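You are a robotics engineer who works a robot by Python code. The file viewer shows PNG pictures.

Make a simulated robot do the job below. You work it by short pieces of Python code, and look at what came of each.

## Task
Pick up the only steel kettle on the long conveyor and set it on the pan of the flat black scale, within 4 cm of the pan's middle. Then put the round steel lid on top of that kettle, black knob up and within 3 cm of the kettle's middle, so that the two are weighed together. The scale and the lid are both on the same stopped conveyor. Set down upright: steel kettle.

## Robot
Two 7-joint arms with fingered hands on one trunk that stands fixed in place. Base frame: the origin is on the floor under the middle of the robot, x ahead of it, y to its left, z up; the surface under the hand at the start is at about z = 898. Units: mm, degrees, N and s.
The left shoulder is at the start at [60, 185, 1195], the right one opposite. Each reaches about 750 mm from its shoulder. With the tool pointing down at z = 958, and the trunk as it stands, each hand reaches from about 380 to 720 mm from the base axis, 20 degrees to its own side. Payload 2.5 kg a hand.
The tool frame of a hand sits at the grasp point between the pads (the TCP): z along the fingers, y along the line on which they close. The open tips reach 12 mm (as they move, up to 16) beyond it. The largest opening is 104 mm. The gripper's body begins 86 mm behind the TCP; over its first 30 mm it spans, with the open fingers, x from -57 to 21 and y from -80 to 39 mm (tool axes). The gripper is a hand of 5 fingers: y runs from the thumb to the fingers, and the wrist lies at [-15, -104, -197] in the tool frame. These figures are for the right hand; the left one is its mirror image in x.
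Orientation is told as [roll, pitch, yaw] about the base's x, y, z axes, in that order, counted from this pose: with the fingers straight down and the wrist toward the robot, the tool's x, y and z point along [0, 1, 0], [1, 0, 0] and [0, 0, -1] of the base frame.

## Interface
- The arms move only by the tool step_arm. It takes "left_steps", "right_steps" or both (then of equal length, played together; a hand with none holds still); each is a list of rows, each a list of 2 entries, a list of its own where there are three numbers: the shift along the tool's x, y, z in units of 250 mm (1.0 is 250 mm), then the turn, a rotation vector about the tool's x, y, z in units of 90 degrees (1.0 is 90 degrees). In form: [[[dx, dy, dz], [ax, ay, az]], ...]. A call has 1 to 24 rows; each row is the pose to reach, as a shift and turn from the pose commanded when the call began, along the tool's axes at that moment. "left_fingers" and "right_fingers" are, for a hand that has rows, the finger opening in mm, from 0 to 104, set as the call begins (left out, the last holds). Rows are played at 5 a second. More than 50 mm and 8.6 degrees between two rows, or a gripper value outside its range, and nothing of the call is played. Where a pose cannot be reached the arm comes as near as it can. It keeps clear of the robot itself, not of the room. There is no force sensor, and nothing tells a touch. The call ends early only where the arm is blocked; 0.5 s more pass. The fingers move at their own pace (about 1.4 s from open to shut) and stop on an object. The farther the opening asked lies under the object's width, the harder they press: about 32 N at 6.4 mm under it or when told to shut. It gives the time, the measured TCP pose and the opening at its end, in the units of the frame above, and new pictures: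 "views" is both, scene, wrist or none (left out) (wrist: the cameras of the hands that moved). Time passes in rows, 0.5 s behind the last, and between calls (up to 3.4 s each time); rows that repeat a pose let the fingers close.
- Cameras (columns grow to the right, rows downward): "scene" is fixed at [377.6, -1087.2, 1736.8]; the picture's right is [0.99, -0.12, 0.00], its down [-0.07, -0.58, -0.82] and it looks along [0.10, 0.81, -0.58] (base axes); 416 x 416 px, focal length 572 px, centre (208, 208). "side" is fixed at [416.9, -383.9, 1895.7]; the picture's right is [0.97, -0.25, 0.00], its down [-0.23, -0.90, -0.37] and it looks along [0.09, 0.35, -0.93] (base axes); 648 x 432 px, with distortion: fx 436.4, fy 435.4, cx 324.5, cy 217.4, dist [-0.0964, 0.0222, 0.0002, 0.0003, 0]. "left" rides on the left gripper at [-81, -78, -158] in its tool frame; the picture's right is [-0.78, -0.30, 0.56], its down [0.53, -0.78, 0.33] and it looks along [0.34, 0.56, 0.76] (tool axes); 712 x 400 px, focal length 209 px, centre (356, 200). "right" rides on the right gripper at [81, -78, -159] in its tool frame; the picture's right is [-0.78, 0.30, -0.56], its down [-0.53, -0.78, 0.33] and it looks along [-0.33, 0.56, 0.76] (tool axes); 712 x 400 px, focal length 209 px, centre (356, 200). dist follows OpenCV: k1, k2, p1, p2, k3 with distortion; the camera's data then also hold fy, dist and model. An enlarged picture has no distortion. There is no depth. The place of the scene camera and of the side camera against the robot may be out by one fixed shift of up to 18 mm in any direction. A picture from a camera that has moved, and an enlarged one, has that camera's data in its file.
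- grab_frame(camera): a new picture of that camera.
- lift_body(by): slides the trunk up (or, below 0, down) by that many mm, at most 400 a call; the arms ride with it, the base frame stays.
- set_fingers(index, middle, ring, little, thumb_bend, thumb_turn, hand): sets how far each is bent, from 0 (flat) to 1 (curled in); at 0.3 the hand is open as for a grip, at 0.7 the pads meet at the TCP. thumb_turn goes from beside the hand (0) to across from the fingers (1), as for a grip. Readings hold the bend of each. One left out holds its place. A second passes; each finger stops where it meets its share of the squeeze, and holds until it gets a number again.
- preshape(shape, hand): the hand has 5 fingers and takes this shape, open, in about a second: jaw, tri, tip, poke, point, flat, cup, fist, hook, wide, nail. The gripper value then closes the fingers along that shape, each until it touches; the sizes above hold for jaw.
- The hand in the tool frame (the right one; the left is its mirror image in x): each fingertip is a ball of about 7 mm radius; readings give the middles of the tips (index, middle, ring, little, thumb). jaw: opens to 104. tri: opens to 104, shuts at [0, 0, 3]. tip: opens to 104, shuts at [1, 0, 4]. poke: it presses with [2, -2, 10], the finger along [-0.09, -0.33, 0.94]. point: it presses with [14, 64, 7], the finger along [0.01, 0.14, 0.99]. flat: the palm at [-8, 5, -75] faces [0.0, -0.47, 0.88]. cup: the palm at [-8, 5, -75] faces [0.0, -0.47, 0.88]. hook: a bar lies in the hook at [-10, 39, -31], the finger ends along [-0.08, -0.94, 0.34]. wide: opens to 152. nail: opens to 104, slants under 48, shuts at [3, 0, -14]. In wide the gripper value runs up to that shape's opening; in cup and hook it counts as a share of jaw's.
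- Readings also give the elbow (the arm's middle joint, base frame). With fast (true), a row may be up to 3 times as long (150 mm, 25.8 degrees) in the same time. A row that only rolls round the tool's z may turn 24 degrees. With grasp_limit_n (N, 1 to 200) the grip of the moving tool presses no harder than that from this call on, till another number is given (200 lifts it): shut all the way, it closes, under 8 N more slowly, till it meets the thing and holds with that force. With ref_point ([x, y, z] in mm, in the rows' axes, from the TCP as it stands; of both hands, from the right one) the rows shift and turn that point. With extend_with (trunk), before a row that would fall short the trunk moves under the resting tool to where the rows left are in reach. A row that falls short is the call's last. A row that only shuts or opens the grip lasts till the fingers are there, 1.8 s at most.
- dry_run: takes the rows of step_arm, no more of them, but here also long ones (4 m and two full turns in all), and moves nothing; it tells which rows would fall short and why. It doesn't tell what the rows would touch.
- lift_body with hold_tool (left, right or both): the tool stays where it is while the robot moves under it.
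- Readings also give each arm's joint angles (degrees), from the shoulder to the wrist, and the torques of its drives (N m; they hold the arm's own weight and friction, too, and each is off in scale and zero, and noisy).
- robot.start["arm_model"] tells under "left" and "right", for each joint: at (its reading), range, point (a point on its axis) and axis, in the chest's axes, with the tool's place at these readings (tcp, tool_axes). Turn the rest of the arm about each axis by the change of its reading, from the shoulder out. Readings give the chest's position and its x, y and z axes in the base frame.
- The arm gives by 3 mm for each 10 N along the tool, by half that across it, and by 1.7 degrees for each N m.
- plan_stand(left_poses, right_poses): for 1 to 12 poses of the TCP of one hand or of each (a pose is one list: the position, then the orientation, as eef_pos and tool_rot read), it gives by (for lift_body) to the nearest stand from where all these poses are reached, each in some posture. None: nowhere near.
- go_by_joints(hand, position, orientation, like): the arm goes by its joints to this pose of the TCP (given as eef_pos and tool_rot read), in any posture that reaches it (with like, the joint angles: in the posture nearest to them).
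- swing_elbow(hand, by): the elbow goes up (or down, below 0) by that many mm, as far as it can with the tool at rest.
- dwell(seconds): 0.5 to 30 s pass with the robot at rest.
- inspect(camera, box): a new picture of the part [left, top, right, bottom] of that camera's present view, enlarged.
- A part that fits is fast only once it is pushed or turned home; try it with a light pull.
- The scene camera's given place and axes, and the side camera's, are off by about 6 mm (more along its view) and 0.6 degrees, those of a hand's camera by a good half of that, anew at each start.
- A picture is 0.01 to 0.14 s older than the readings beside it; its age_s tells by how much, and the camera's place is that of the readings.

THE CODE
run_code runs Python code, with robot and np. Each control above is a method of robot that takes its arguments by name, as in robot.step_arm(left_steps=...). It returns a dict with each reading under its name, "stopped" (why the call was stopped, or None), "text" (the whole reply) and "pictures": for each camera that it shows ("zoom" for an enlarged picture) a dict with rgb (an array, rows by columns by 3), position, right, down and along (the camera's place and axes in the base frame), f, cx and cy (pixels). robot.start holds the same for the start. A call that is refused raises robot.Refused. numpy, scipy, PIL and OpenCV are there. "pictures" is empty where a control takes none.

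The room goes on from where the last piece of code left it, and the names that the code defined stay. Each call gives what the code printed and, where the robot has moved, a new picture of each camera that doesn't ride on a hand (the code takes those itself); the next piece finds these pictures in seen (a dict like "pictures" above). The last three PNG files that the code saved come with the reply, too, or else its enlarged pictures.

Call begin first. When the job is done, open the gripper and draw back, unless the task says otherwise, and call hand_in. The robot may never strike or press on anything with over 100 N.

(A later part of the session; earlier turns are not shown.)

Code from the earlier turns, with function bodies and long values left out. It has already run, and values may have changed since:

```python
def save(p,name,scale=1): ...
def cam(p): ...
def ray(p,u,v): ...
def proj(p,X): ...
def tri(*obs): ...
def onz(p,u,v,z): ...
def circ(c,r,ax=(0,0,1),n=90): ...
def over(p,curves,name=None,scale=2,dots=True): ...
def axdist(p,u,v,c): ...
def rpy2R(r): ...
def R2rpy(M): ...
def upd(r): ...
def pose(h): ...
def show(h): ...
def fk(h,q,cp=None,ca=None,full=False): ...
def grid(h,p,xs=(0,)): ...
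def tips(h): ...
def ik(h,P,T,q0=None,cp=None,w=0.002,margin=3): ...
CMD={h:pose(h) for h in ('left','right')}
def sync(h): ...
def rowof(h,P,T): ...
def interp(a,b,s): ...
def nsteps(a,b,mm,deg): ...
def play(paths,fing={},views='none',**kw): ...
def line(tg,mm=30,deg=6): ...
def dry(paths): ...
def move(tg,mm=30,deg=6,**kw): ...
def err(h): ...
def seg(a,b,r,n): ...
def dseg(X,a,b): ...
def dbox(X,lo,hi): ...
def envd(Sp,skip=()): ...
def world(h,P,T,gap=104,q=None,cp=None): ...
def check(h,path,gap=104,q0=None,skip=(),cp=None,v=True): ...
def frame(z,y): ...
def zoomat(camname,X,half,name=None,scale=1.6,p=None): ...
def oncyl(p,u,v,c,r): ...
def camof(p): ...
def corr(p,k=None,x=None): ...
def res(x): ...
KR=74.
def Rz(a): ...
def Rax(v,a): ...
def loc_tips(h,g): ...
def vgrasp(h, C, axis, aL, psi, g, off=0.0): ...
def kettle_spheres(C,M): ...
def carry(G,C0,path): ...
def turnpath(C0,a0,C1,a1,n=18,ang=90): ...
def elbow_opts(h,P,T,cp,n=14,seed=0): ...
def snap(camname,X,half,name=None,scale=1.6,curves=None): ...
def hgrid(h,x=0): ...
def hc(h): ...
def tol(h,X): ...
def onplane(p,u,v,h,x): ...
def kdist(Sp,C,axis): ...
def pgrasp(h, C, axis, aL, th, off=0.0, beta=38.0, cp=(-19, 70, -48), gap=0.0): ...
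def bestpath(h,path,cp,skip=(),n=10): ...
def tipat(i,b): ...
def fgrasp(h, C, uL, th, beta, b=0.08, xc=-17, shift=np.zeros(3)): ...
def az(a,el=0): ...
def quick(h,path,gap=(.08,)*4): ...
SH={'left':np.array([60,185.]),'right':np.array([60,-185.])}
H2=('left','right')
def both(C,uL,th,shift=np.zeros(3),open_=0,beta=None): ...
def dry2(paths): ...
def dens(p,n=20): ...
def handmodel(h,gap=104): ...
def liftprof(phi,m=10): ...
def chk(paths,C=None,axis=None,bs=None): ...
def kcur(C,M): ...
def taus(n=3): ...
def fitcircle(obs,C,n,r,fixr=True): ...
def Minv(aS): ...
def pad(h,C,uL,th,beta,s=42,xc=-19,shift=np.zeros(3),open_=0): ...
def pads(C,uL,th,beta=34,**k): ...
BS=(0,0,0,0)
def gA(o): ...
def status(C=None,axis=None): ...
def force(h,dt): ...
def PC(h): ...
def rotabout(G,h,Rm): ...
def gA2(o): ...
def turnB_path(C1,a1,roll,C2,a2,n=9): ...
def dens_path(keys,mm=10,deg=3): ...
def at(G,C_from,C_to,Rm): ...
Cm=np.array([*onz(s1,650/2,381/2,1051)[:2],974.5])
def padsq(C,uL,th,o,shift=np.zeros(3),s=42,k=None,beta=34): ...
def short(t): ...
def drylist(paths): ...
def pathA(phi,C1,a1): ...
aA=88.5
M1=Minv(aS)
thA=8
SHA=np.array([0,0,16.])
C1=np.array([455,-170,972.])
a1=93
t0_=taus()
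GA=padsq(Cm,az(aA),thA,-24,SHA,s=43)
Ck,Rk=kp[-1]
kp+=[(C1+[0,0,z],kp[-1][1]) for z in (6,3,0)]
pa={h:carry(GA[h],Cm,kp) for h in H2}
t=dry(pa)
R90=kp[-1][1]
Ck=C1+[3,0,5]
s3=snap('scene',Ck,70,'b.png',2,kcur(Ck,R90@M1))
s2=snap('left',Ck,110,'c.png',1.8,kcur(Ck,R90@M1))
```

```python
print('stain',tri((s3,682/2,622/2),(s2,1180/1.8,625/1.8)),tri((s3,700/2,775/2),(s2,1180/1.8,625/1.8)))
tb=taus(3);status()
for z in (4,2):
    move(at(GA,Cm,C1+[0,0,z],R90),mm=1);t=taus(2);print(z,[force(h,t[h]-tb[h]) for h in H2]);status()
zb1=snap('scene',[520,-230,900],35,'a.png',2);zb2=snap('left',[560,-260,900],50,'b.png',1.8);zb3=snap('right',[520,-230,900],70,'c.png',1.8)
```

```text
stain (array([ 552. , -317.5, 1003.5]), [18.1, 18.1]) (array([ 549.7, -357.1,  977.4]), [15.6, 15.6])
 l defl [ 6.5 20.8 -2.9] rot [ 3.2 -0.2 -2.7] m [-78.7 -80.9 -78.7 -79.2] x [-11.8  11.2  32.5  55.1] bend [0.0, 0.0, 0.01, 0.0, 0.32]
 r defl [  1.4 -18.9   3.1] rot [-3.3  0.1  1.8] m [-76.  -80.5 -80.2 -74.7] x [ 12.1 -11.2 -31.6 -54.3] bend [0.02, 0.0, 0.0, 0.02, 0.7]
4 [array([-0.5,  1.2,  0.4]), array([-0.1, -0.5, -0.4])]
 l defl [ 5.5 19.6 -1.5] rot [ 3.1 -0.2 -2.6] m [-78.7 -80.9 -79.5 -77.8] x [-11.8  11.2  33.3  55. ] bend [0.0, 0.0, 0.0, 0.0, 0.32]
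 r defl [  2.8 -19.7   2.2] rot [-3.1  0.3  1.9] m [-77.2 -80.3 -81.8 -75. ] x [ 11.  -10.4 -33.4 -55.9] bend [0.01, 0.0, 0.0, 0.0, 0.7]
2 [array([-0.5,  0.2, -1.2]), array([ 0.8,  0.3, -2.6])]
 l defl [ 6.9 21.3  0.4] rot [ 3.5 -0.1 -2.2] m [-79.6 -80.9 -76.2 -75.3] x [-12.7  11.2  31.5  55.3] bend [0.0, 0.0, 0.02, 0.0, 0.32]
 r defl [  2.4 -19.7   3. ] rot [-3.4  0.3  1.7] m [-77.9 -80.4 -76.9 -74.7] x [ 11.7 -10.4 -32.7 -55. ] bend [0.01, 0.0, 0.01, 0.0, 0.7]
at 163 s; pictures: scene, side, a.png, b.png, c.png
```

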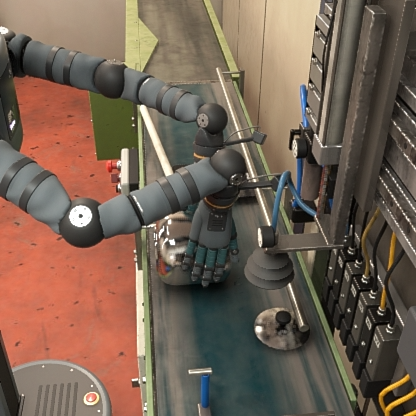

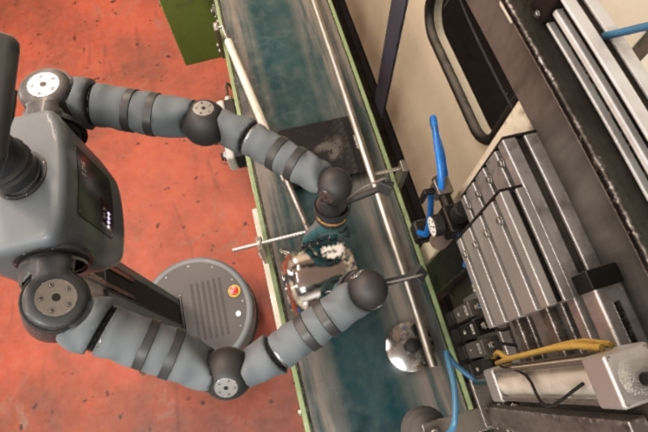

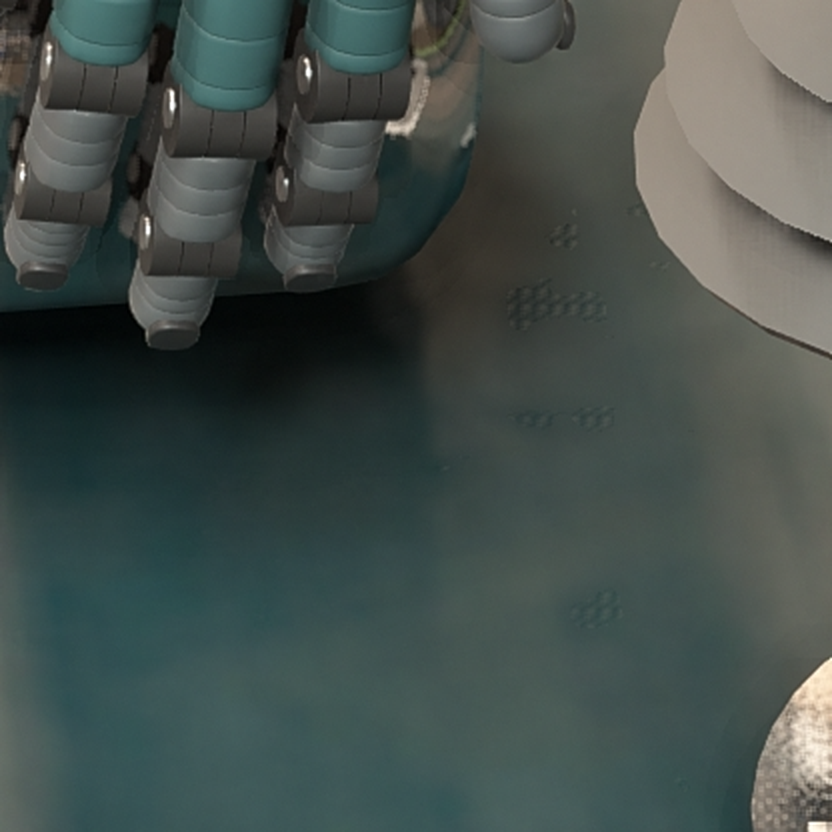

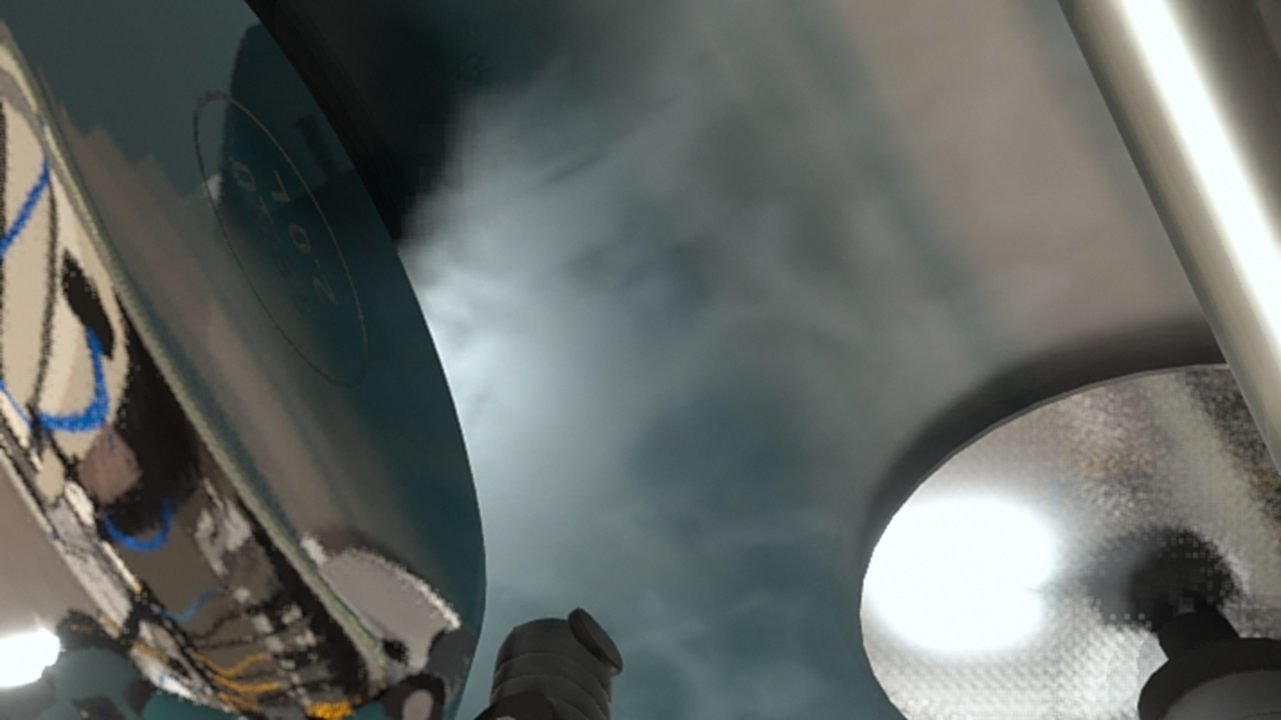

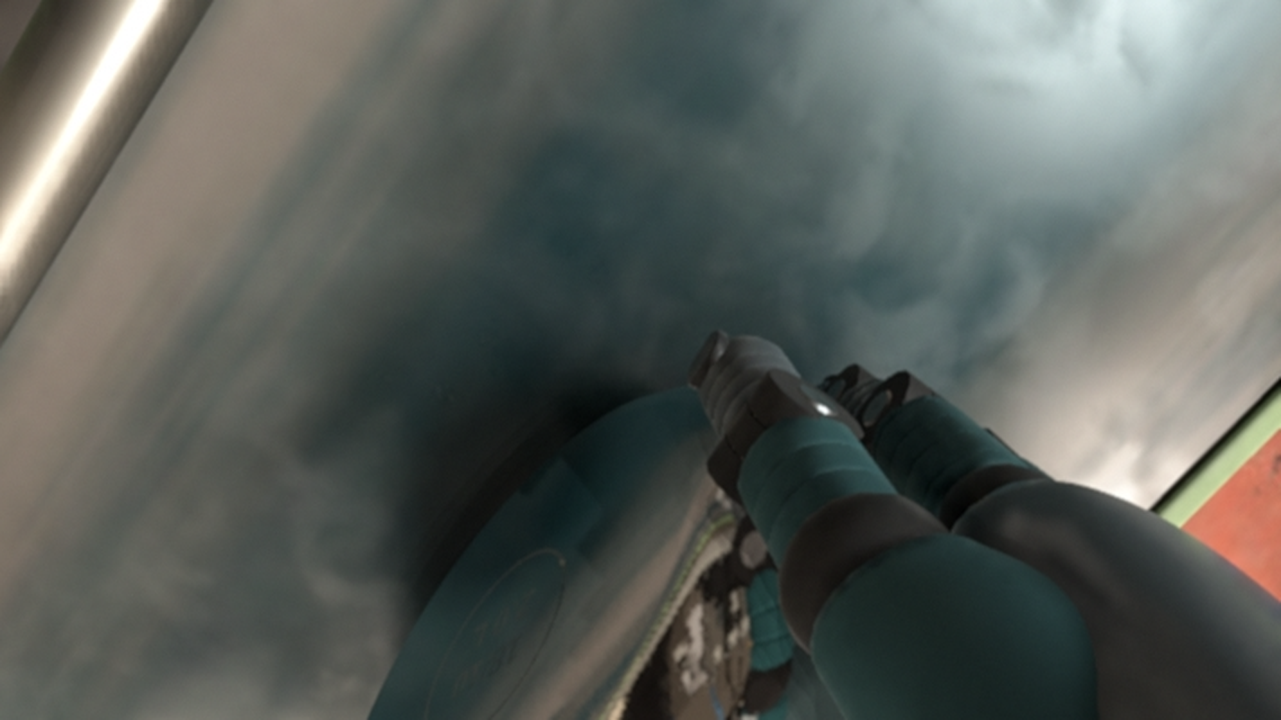

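```python
move(at(GA,Cm,C1+[0,0,1],R90),mm=1);t=taus(2);print([force(h,t[h]-tb[h]) for h in H2]);status()
Cr=C1+[3,0,1.5]
move(at(padsq(Cm,az(aA),thA,0,SHA,s=43),Cm,Cr,R90),mm=2,deg=.5);status()
move(at(padsq(Cm,az(aA),thA,9,SHA,s=43),Cm,Cr,R90),mm=1.5);upd(robot.dwell(seconds=1.5));status()
Ck=C1+[4,0,2]
s1=snap('side',Ck,70,'a.png',1.8,kcur(Ck,R90@M1));s3=snap('scene',Ck,70,'b.png',2,kcur(Ck,R90@M1));s2=snap('left',Ck,110,'c.png',1.8,kcur(Ck,R90@M1))
```

```text
[array([ 0.4,  1.3, -3.2]), array([ 0.2,  0.1, -2.3])]
 l defl [ 5.7 18.6  0.7] rot [ 3.4 -0.  -2.5] m [-78.3 -80.9 -79.4 -77.8] x [-11.7  11.2  32.9  54.6] bend [0.0, 0.0, 0.0, 0.0, 0.32]
 r defl [  1.5 -21.1   3.7] rot [-3.5  0.1  1.5] m [-79.8 -80.4 -77.2 -76. ] x [ 12.5 -10.4 -32.4 -54. ] bend [0.0, 0.0, 0.01, 0.0, 0.7]
 l defl [ 1.4  2.4 -1. ] rot [ 0.7  0.1 -0.7] m [-78.3 -80.9 -78.6 -70.9] x [-11.7  11.2  33.   52.7] bend [0.0, 0.0, 0.0, 0.08, 0.32]
 r defl [-0.4 -4.9  0.5] rot [-1.   0.5  0. ] m [-78.6 -80.4 -79.2 -69.8] x [ 11.9 -10.4 -32.7 -53.4] bend [0.0, 0.0, 0.0, 0.07, 0.7]
 l defl [ 1.5 -1.2 -1. ] rot [-0.1 -0.2 -0.2] m [-78.3 -80.9 -78.6 -75.5] x [-11.7  11.2  33.   54.6] bend [0.0, 0.0, 0.0, 0.0, 0.32]
 r defl [0.6 0.7 0.8] rot [-0.2  0.1 -0.2] m [-78.6 -80.4 -79.2 -75.2] x [ 11.9 -10.4 -32.7 -53.5] bend [0.0, 0.0, 0.0, 0.0, 0.7]
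at 172 s; pictures: scene, side, a.png, b.png, c.png
```

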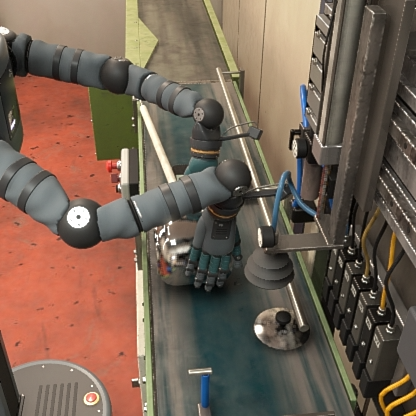

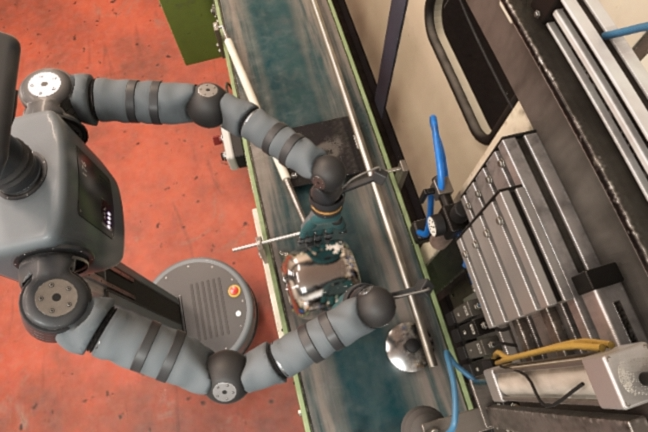

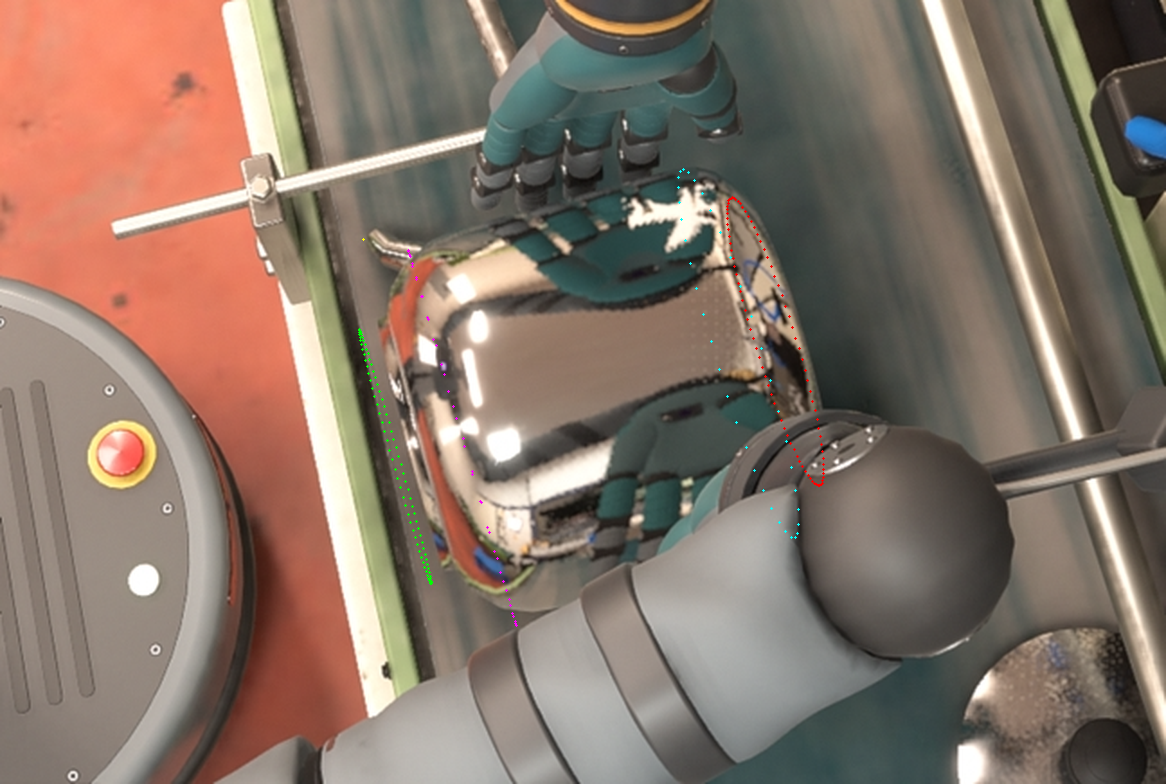

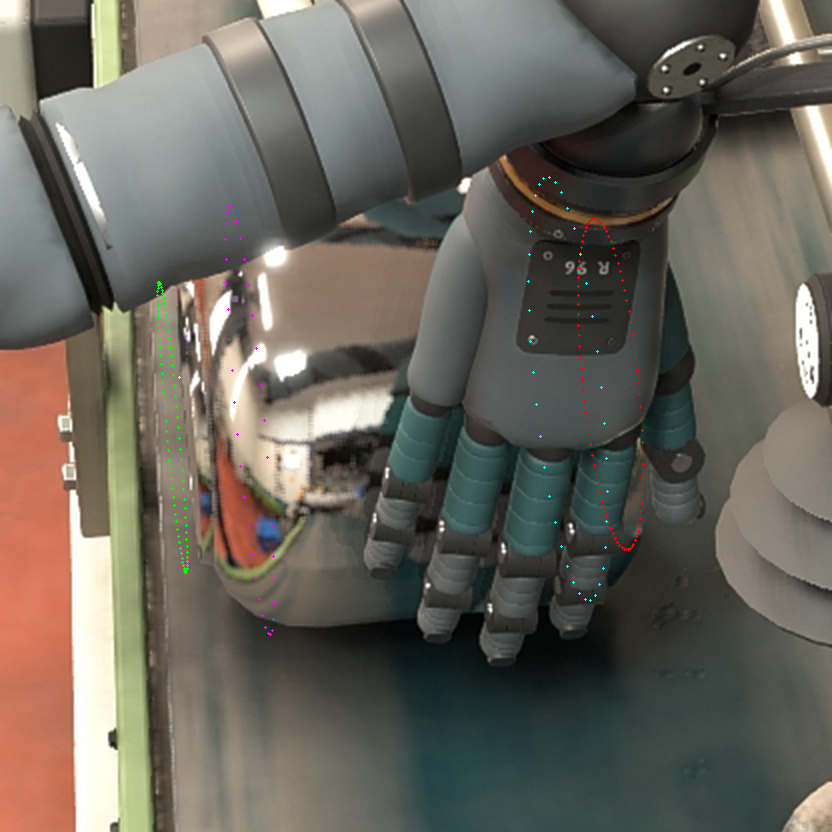

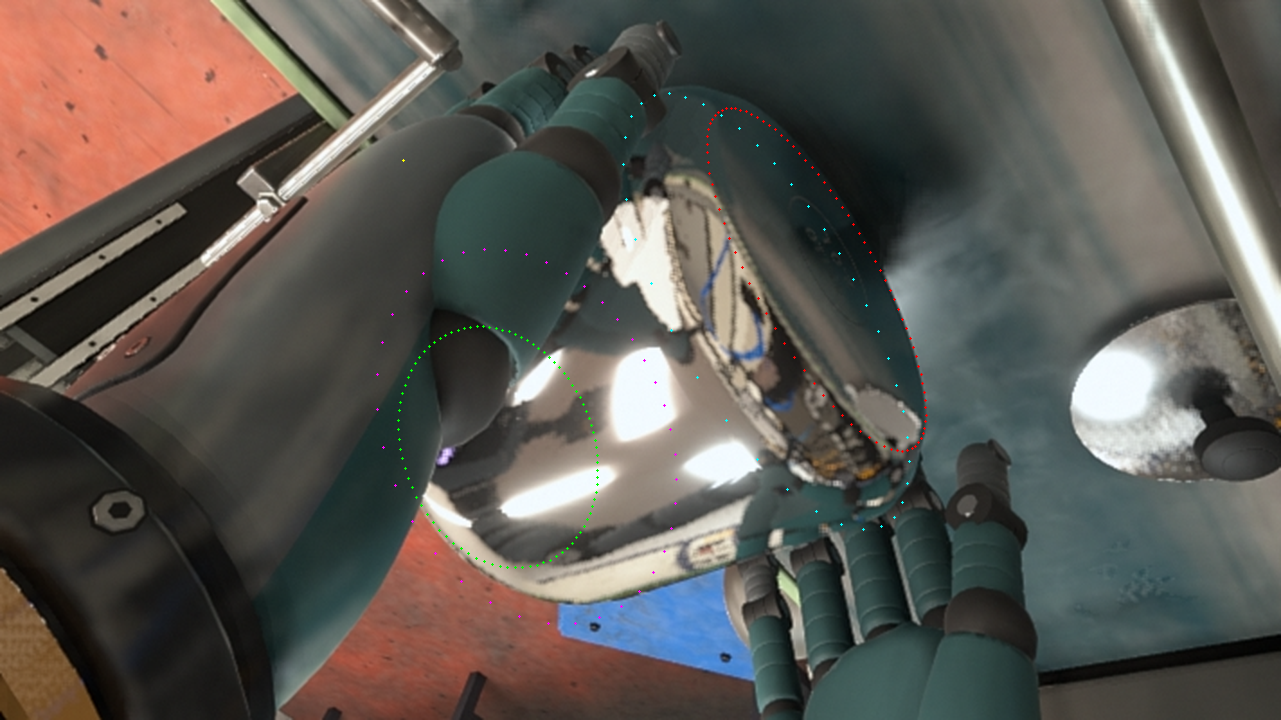

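```python
Ck=C1+[4,0,2];axk=-az(a1-90)
k0={h:CMD[h] for h in H2}
k1={h:(CMD[h][0]+[-12,0,55],CMD[h][1]) for h in H2}
k2=pads(Ck+[0,8,75],az(92),50,34,open_=22)
k3=pads(Ck+[-10,12,70],az(92),20,32,open_=30)
pa={h:None for h in H2};segs=[]
for a_,b_ in ((k0,k1),(k1,k2),(k2,k3)):
    n=max(nsteps(a_[h],b_[h],14,4) for h in H2);segs.append({h:[interp(a_[h],b_[h],(i+1)/n) for i in range(n)] for h in H2})
pa={h:sum([s[h] for s in segs],[]) for h in H2};chk(pa,Ck,axk);t=dry(pa);print(short(t));assert t.startswith('every row')
play(pa);show('left');show('right')
s1=snap('side',Ck,60,'a.png',2,kcur(Ck,R90@M1));s3=snap('scene',Ck,60,'b.png',2,kcur(Ck,R90@M1));s2=snap('right',Ck,90,'c.png',1.8,kcur(Ck,R90@M1))
```

```text
left ikerr 0.0 q [ 41.  15. -85. 121. -24. -84. 169.] [('nearrail', 16), ('rod', 19), ('belt', 47), ('reg', 55)]
   kettle 6.9
right ikerr 0.0 q [-38.  61.  14. 131.  37. -15. 117.] [('belt', 47), ('reg', 54), ('mach', 55), ('hs3', 71)]
   kettle 6.4
every row is in reach
left pos [408.0, -121.3, 1078.7] rot [-79.3, 16.6, 35.4] gap 0.0 bend [0.0, 0.0, 0.0, 0.0, 0.32, 0.0] 
  q [45.9, 15.2, -88.9, 121.9, -22.7, -85.6, 172.9] tau [7.61, -1.22, 4.36, 3.42, -1.16, 0.21, -0.14] elbow [253.1, 238.6, 1091.2] stopped None chest [2.9, -1.6, 1274.2]
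right pos [410.6, -197.9, 1078.3] rot [78.7, 16.7, -31.7] gap 0.2 bend [0.0, 0.0, 0.0, 0.0, 0.7, 0.0] 
  q [-38.0, 61.1, 13.7, 131.1, 35.7, -15.3, 117.1] tau [3.0, 6.16, 3.12, 2.74, -0.16, 1.03, -0.18] elbow [-3.1, -423.8, 1163.0] stopped None chest [2.9, -1.6, 1274.2]
at 179 s; pictures: scene, side, a.png, b.png, c.png
```

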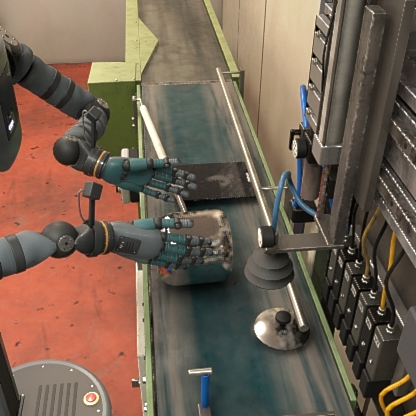

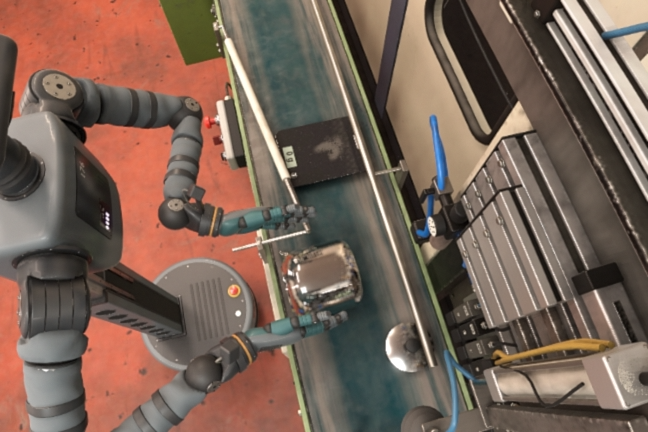

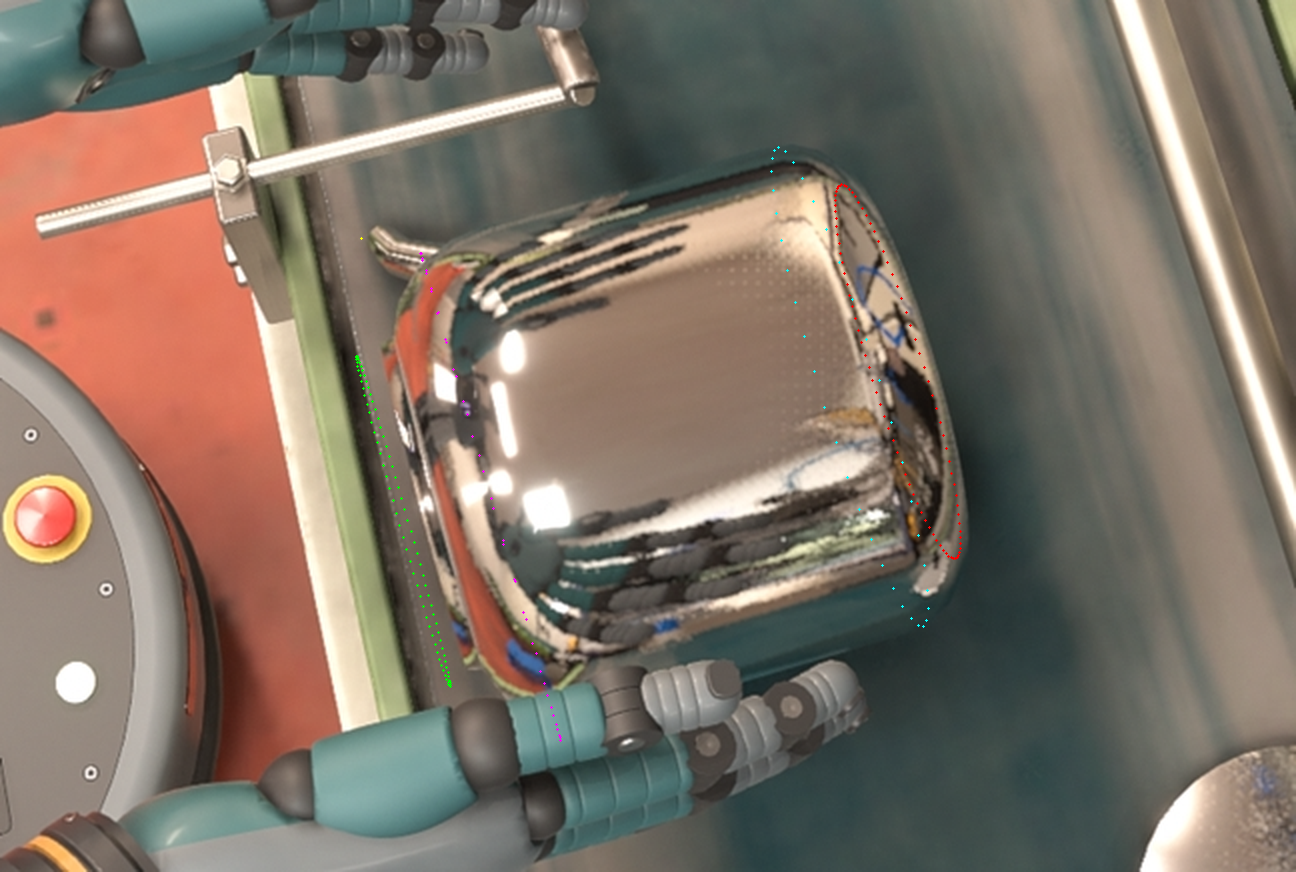

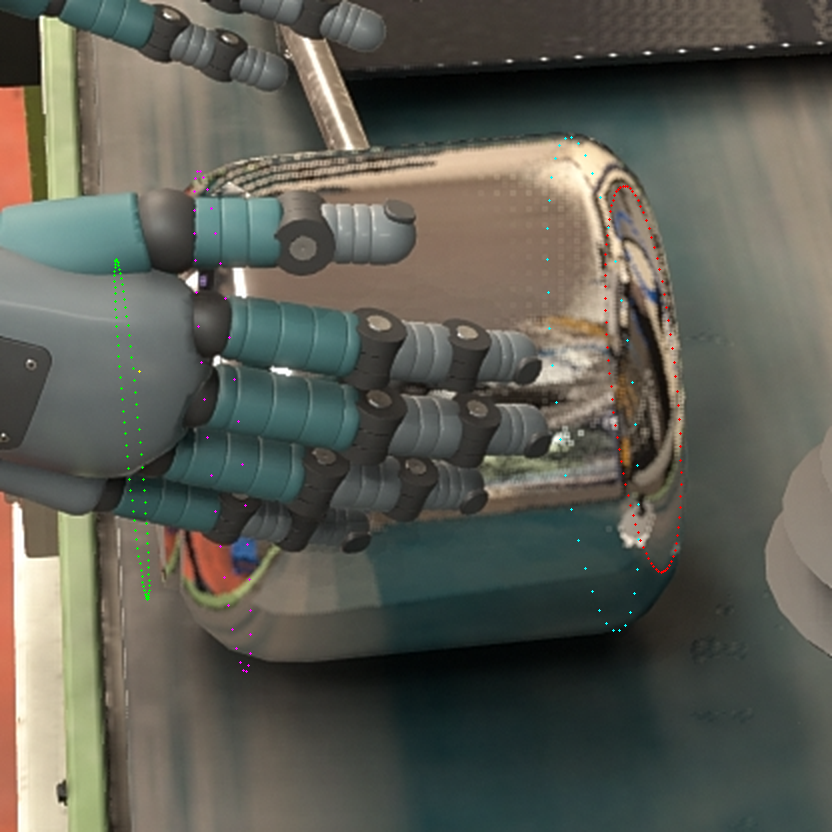

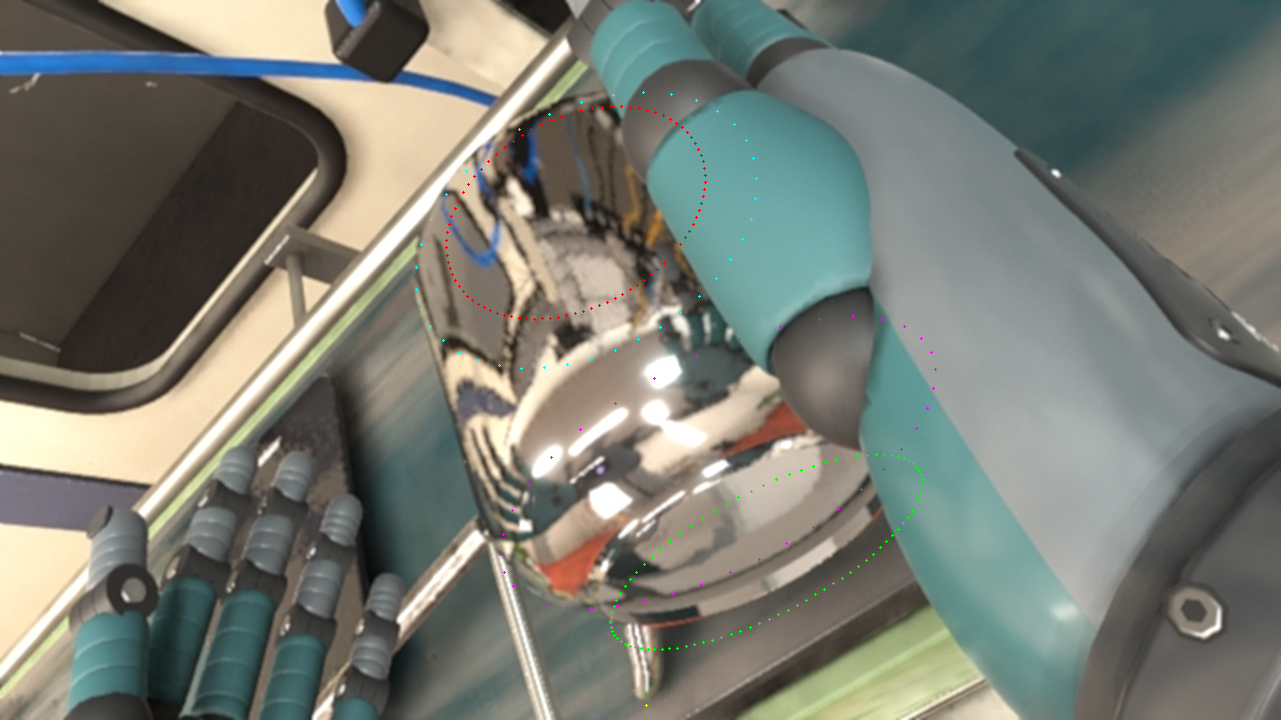

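```python
print('spout tip',tri((s1,377/2,238/2),(s2,645/1.8,695/1.8)))
# silhouette check of the lying axis: distance of tangent rays from the assumed axis
def raydist(p,u,v,C,ax):
    o,d=ray(p,u,v);n=np.cross(d,ax);n/=np.linalg.norm(n);A=np.c_[d,-ax,n];s=np.linalg.solve(A,C-o);return round(s[2],1),round(s[1])
KH=146.;CL=np.array([463.5,-170,974.5]);axk=-az(3)
for p,pts in ((s1,[(520,222),(640,190),(760,155),(760,675),(900,625)]),(s3,[(290,153),(420,144),(550,134),(300,662),(450,648),(600,633)])):
    print([raydist(p,u/2,v/2,CL,axk) for u,v in pts])
def kdist(Sp,C,axis):
    w=Sp[:,:3]-C;z=w@axis;r=np.linalg.norm(w-np.outer(z,axis),axis=1)
    rr=np.where(z>0,28,16);dr=r-(KR-rr);dz=np.abs(z)-(KH/2-rr)
    return np.hypot(np.maximum(dr,0),np.maximum(dz,0))+np.minimum(np.maximum(dr,dz),0)-rr-Sp[:,3]
def kcur(C,M):
    ax=M[:,2];return [circ(C-ax*73,58,ax),circ(C+ax*73,49,ax),circ(C-ax*57,74,ax,40),circ(C+ax*43,74,ax,40),(C+M@[128,0,69])[None]]
def kettle_spheres(C,M):
    return np.array(seg(C+M@[70,0,18],C+M@[104,0,47],14,5)+seg(C+M@[108,0,53],C+M@[127,0,68],8,3))
sx=az(93,-31);ML=np.c_[sx,np.cross(axk,sx),axk];print(CL+ML@[128,0,69])
def spd(h,G,C,M):
    w=world(h,*G,BS);k=kettle_spheres(C,M);return (np.linalg.norm(w[:,None,:3]-k[None,:,:3],axis=2)-w[:,None,3]-k[None,:,3]).min().round(1)
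for thB in (10,14):
  for roll in (4,8):
    for sh in (4,10):
      Gr=pads(CL,az(93,roll),thB,38,shift=-axk*sh,s=43)
      out=[]
      for h in H2:
        k=kdist(world(h,*Gr[h],BS),CL,axk);out.append(([ (float(k[i*8:i*8+8].min().round(1)),int(k[i*8:i*8+8].argmin())) for i in range(4)],float(k[32:39].min().round(1)),float(k[39:54].min().round(1)),quick(h,[Gr[h]],BS)[0]))
      print(thB,roll,sh,'spout',spd('left',Gr['left'],CL,ML),out[0],out[1][-1])
```

```text
spout tip (array([390.7, -64.8, 905.1]), [0.6, 0.6])
[(np.float64(-74.5), 24), (np.float64(-73.6), -13), (np.float64(-73.5), -51), (np.float64(73.1), -6), (np.float64(71.4), -50)]
[(np.float64(-76.6), 27), (np.float64(-75.8), -12), (np.float64(-75.3), -51), (np.float64(73.1), 38), (np.float64(73.7), -6), (np.float64(74.1), -51)]
[388.8523963  -64.04413039 908.57512641]
10 4 4 spout -0.2 ([(3.1, 5), (1.1, 3), (-0.6, 1), (-3.6, 2)], 3.1, 4.1, (25, 'nearrail')) (28, 'belt')
10 4 10 spout 1.5 ([(3.1, 5), (1.1, 3), (-0.7, 1), (-4.9, 1)], 0.9, 0.9, (25, 'nearrail')) (28, 'belt')
10 8 4 spout 5.1 ([(3.1, 5), (1.1, 3), (-0.6, 1), (-3.6, 2)], 3.1, 4.1, (28, 'nearrail')) (23, 'belt')
10 8 10 spout 6.5 ([(3.1, 5), (1.1, 3), (-0.7, 1), (-4.9, 1)], 0.9, 0.9, (26, 'nearrail')) (23, 'belt')
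14 4 4 spout 0.6 ([(2.9, 5), (1.2, 3), (-0.6, 1), (-4.3, 2)], 4.5, 4.3, (26, 'nearrail')) (29, 'belt')
14 4 10 spout 2.3 ([(2.9, 5), (1.2, 3), (-0.6, 1), (-5.4, 1)], 2.6, 1.3, (25, 'nearrail')) (29, 'belt')
14 8 4 spout 6.1 ([(2.9, 5), (1.2, 3), (-0.6, 1), (-4.3, 2)], 4.5, 4.3, (28, 'nearrail')) (24, 'belt')
14 8 10 spout 7.2 ([(2.9, 5), (1.2, 3), (-0.6, 1), (-5.4, 1)], 2.6, 1.3, (27, 'nearrail')) (24, 'belt')
at 179 s; pictures: none, as the robot has not moved
```

```python
ZB=900.5;CL=np.array([463.5,-170,975.]);thB=12;rollB=7;SHB=-axk*6;aB=93
def pathB(phi,C2,a2,m=8):
    s=np.clip(phi/90,0,1);p=np.radians(phi);s1_=np.clip(phi/35,0,1)
    xy=np.array([CL[0]+(C2[0]-CL[0])*s,CL[1]+(C2[1]-CL[1])*s1_]);sy=np.clip((phi-15)/70,0,1)
    return np.array([*xy,ZB+57*np.sin(p)+58*np.cos(p)+16+m]),Rz((a2-aB)*sy)@Rax(az(aB),phi)@Rax(az(aB-90),-rollB*sy)
def gB(o,beta=32.5):return padsq(CL,az(aB,rollB),thB,o,SHB,s=43,beta=beta)
for C2,a2 in [(np.array([446,-178,973.5]),110),(np.array([446,-178,973.5]),118),(np.array([456,-178,973.5]),110)]:
    kp=[(CL,np.eye(3))]+[pathB(a,C2,a2) for a in np.arange(0,91,5)]+[(C2,pathB(90,C2,a2)[1])]
    G=gB(-24);Gr=pads(CL,az(aB,rollB),thB,35.5,shift=SHB,s=43)
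    pa={h:carry(G[h],CL,kp) for h in H2};print(C2,a2,drylist(pa))
    for h in H2:print('  ',h,quick(h,carry(Gr[h],CL,kp),BS)[0],'reach',np.linalg.norm(quick(h,pa[h][-1:],BS)[1][0]-[*SH[h],1275]).round())
    print('   spout',min((round(v),k) for C,Rm in kp for k,v in envd(kettle_spheres(C,Rm@ML),('belt',)).items()),'end',(kp[-1][1]@ML).round(2).tolist())
C2=np.array([446,-178,973.5]);CS=np.array([556,167,993.])
for aC,aE in ((68,105),(72,100)):
    G=padsq(C2,az(aC),14,-24,np.array([0,0,15.]),s=43)
    kp=[(C2+(CS-C2)*s+[0,0,80*(0<s<1)],Rz((aE-aC)*s)) for s in np.linspace(0,1,12)]
    pa={h:carry(G[h],C2,kp) for h in H2};print(aC,aE,drylist(pa))
```

```text
[ 446.  -178.   973.5] 110 every row is in reach
   left (27, 'nearrail') reach 483.0
   right (21, 'reg') reach 477.0
   spout (10, 'post') end [[-0.85, -0.53, -0.0], [0.53, -0.85, -0.0], [-0.0, -0.0, 1.0]]
[ 446.  -178.   973.5] 118 left hand would fall short: row 19 (row 19: the arm would meet the robot's body; short by 7.0 mm and 5.0 degrees; another posture of the arm reaches t
   left (27, 'nearrail') reach 470.0
   right (17, 'reg') reach 485.0
   spout (10, 'post') end [[-0.91, -0.41, -0.0], [0.41, -0.91, -0.0], [-0.0, -0.0, 1.0]]
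[ 456.  -178.   973.5] 110 every row is in reach
   left (27, 'nearrail') reach 491.0
   right (11, 'reg') reach 487.0
   spout (10, 'rod') end [[-0.85, -0.53, -0.0], [0.53, -0.85, -0.0], [-0.0, -0.0, 1.0]]
68 105 every row is in reach
72 100 every row is in reach
at 179 s; pictures: scene, side
```

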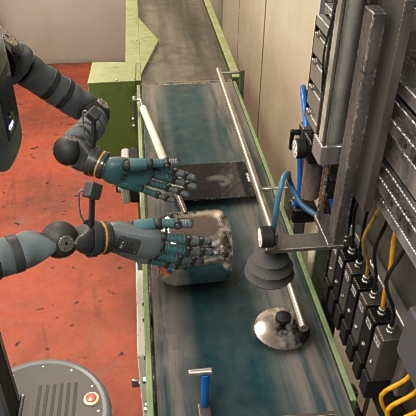

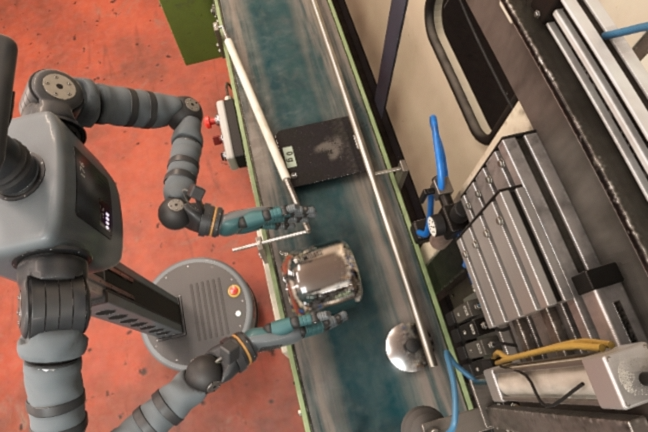

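```python
upd(robot.swing_elbow(hand='right',by=-90));show('right');print(err('right'))
kA=pads(CL+[0,0,45],az(aB,rollB),thB+2,32.5,shift=SHB,s=43,open_=14)
pa=line(kA,mm=10,deg=2.5);chk(pa,CL,axk);t=dry(pa);print(short(t));assert t.startswith('every row');play(pa)
pa=line(gB(11),mm=6,deg=2);chk(pa,CL,axk);print('spout',min(spd('left',x,CL,ML) for x in pa['left']));t=dry(pa);print(short(t));assert t.startswith('every row');play(pa)
show('left');show('right');status()
s1=snap('side',CL,60,'a.png',2,kcur(CL,ML));s2=snap('right',CL,90,'b.png',1.8,kcur(CL,ML));s4=snap('left',CL,90,'c.png',1.8,kcur(CL,ML))
```

```text
right pos [411.6, -196.7, 1077.3] rot [78.7, 16.7, -31.5] gap 0.2 bend [0.0, 0.0, 0.0, 0.0, 0.7, 0.0] 
  q [-27.3, 36.9, 18.8, 131.0, 62.4, -36.4, 76.9] tau [2.27, 5.43, 2.64, 3.72, 0.05, 1.16, -0.26] elbow [-22.1, -352.8, 1079.0] stopped None chest [4.0, -1.3, 1275.6]
(array([ 0.9,  0.9, -1.4]), array([-0.4,  0.1,  0.2]))
left ikerr 0.0 q [ 43.   7. -90. 107. -30. -83. 168.] [('nearrail', 41), ('rod', 45), ('post', 66), ('belt', 92)]
   kettle 18.1
right ikerr 0.0 q [-25.  37.   9. 117.  89. -20.  49.] [('belt', 69), ('side', 87), ('lid', 103), ('farrail', 132)]
   kettle 7.3
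every row is in reach
left ikerr 0.0 q [ 32.   6. -85.  98. -42. -72. 169.] [('rod', 17), ('nearrail', 17), ('post', 25), ('belt', 46)]
   kettle 11.1
right ikerr 0.0 q [-22.  26.   9. 107. 103. -26.  23.] [('belt', 24), ('side', 43), ('lid', 77), ('knob', 122)]
   kettle 7.0
spout 14.0
every row is in reach
left pos [425.7, -155.9, 1006.3] rot [-77.4, 6.3, 36.6] gap 0.0 bend [0.0, 0.0, 0.0, 0.0, 0.32, 0.0] 
  q [26.7, 6.1, -80.6, 98.7, -45.0, -68.7, 164.7] tau [6.8, -3.9, 2.88, 4.93, -1.2, 0.08, -0.22] elbow [184.1, 193.9, 1033.5] stopped None chest [2.8, -1.9, 1274.4]
right pos [427.3, -193.7, 1000.2] rot [89.2, 13.8, -29.0] gap 0.2 bend [0.0, 0.0, 0.0, 0.0, 0.7, 0.0] 
  q [-23.0, 25.9, 9.2, 108.6, 101.5, -25.4, 23.8] tau [2.9, 4.03, 1.95, 4.42, 0.26, 0.23, -0.26] elbow [-16.5, -306.9, 1042.9] stopped None chest [2.8, -1.9, 1274.4]
 l defl [1.8 0.7 0.3] rot [ 0.1  0.2 -0.3] m [-78.3 -80.9 -78.6 -75.5] x [-11.7  11.2  33.   54.6] bend [0.0, 0.0, 0.0, 0.0, 0.32]
 r defl [ 0.9  0.3 -0.9] rot [-0.3  0.1 -0.1] m [-78.6 -80.4 -79.2 -75.2] x [ 11.9 -10.4 -32.7 -53.5] bend [0.0, 0.0, 0.0, 0.0, 0.7]
at 184 s; pictures: scene, side, a.png, b.png, c.png
```

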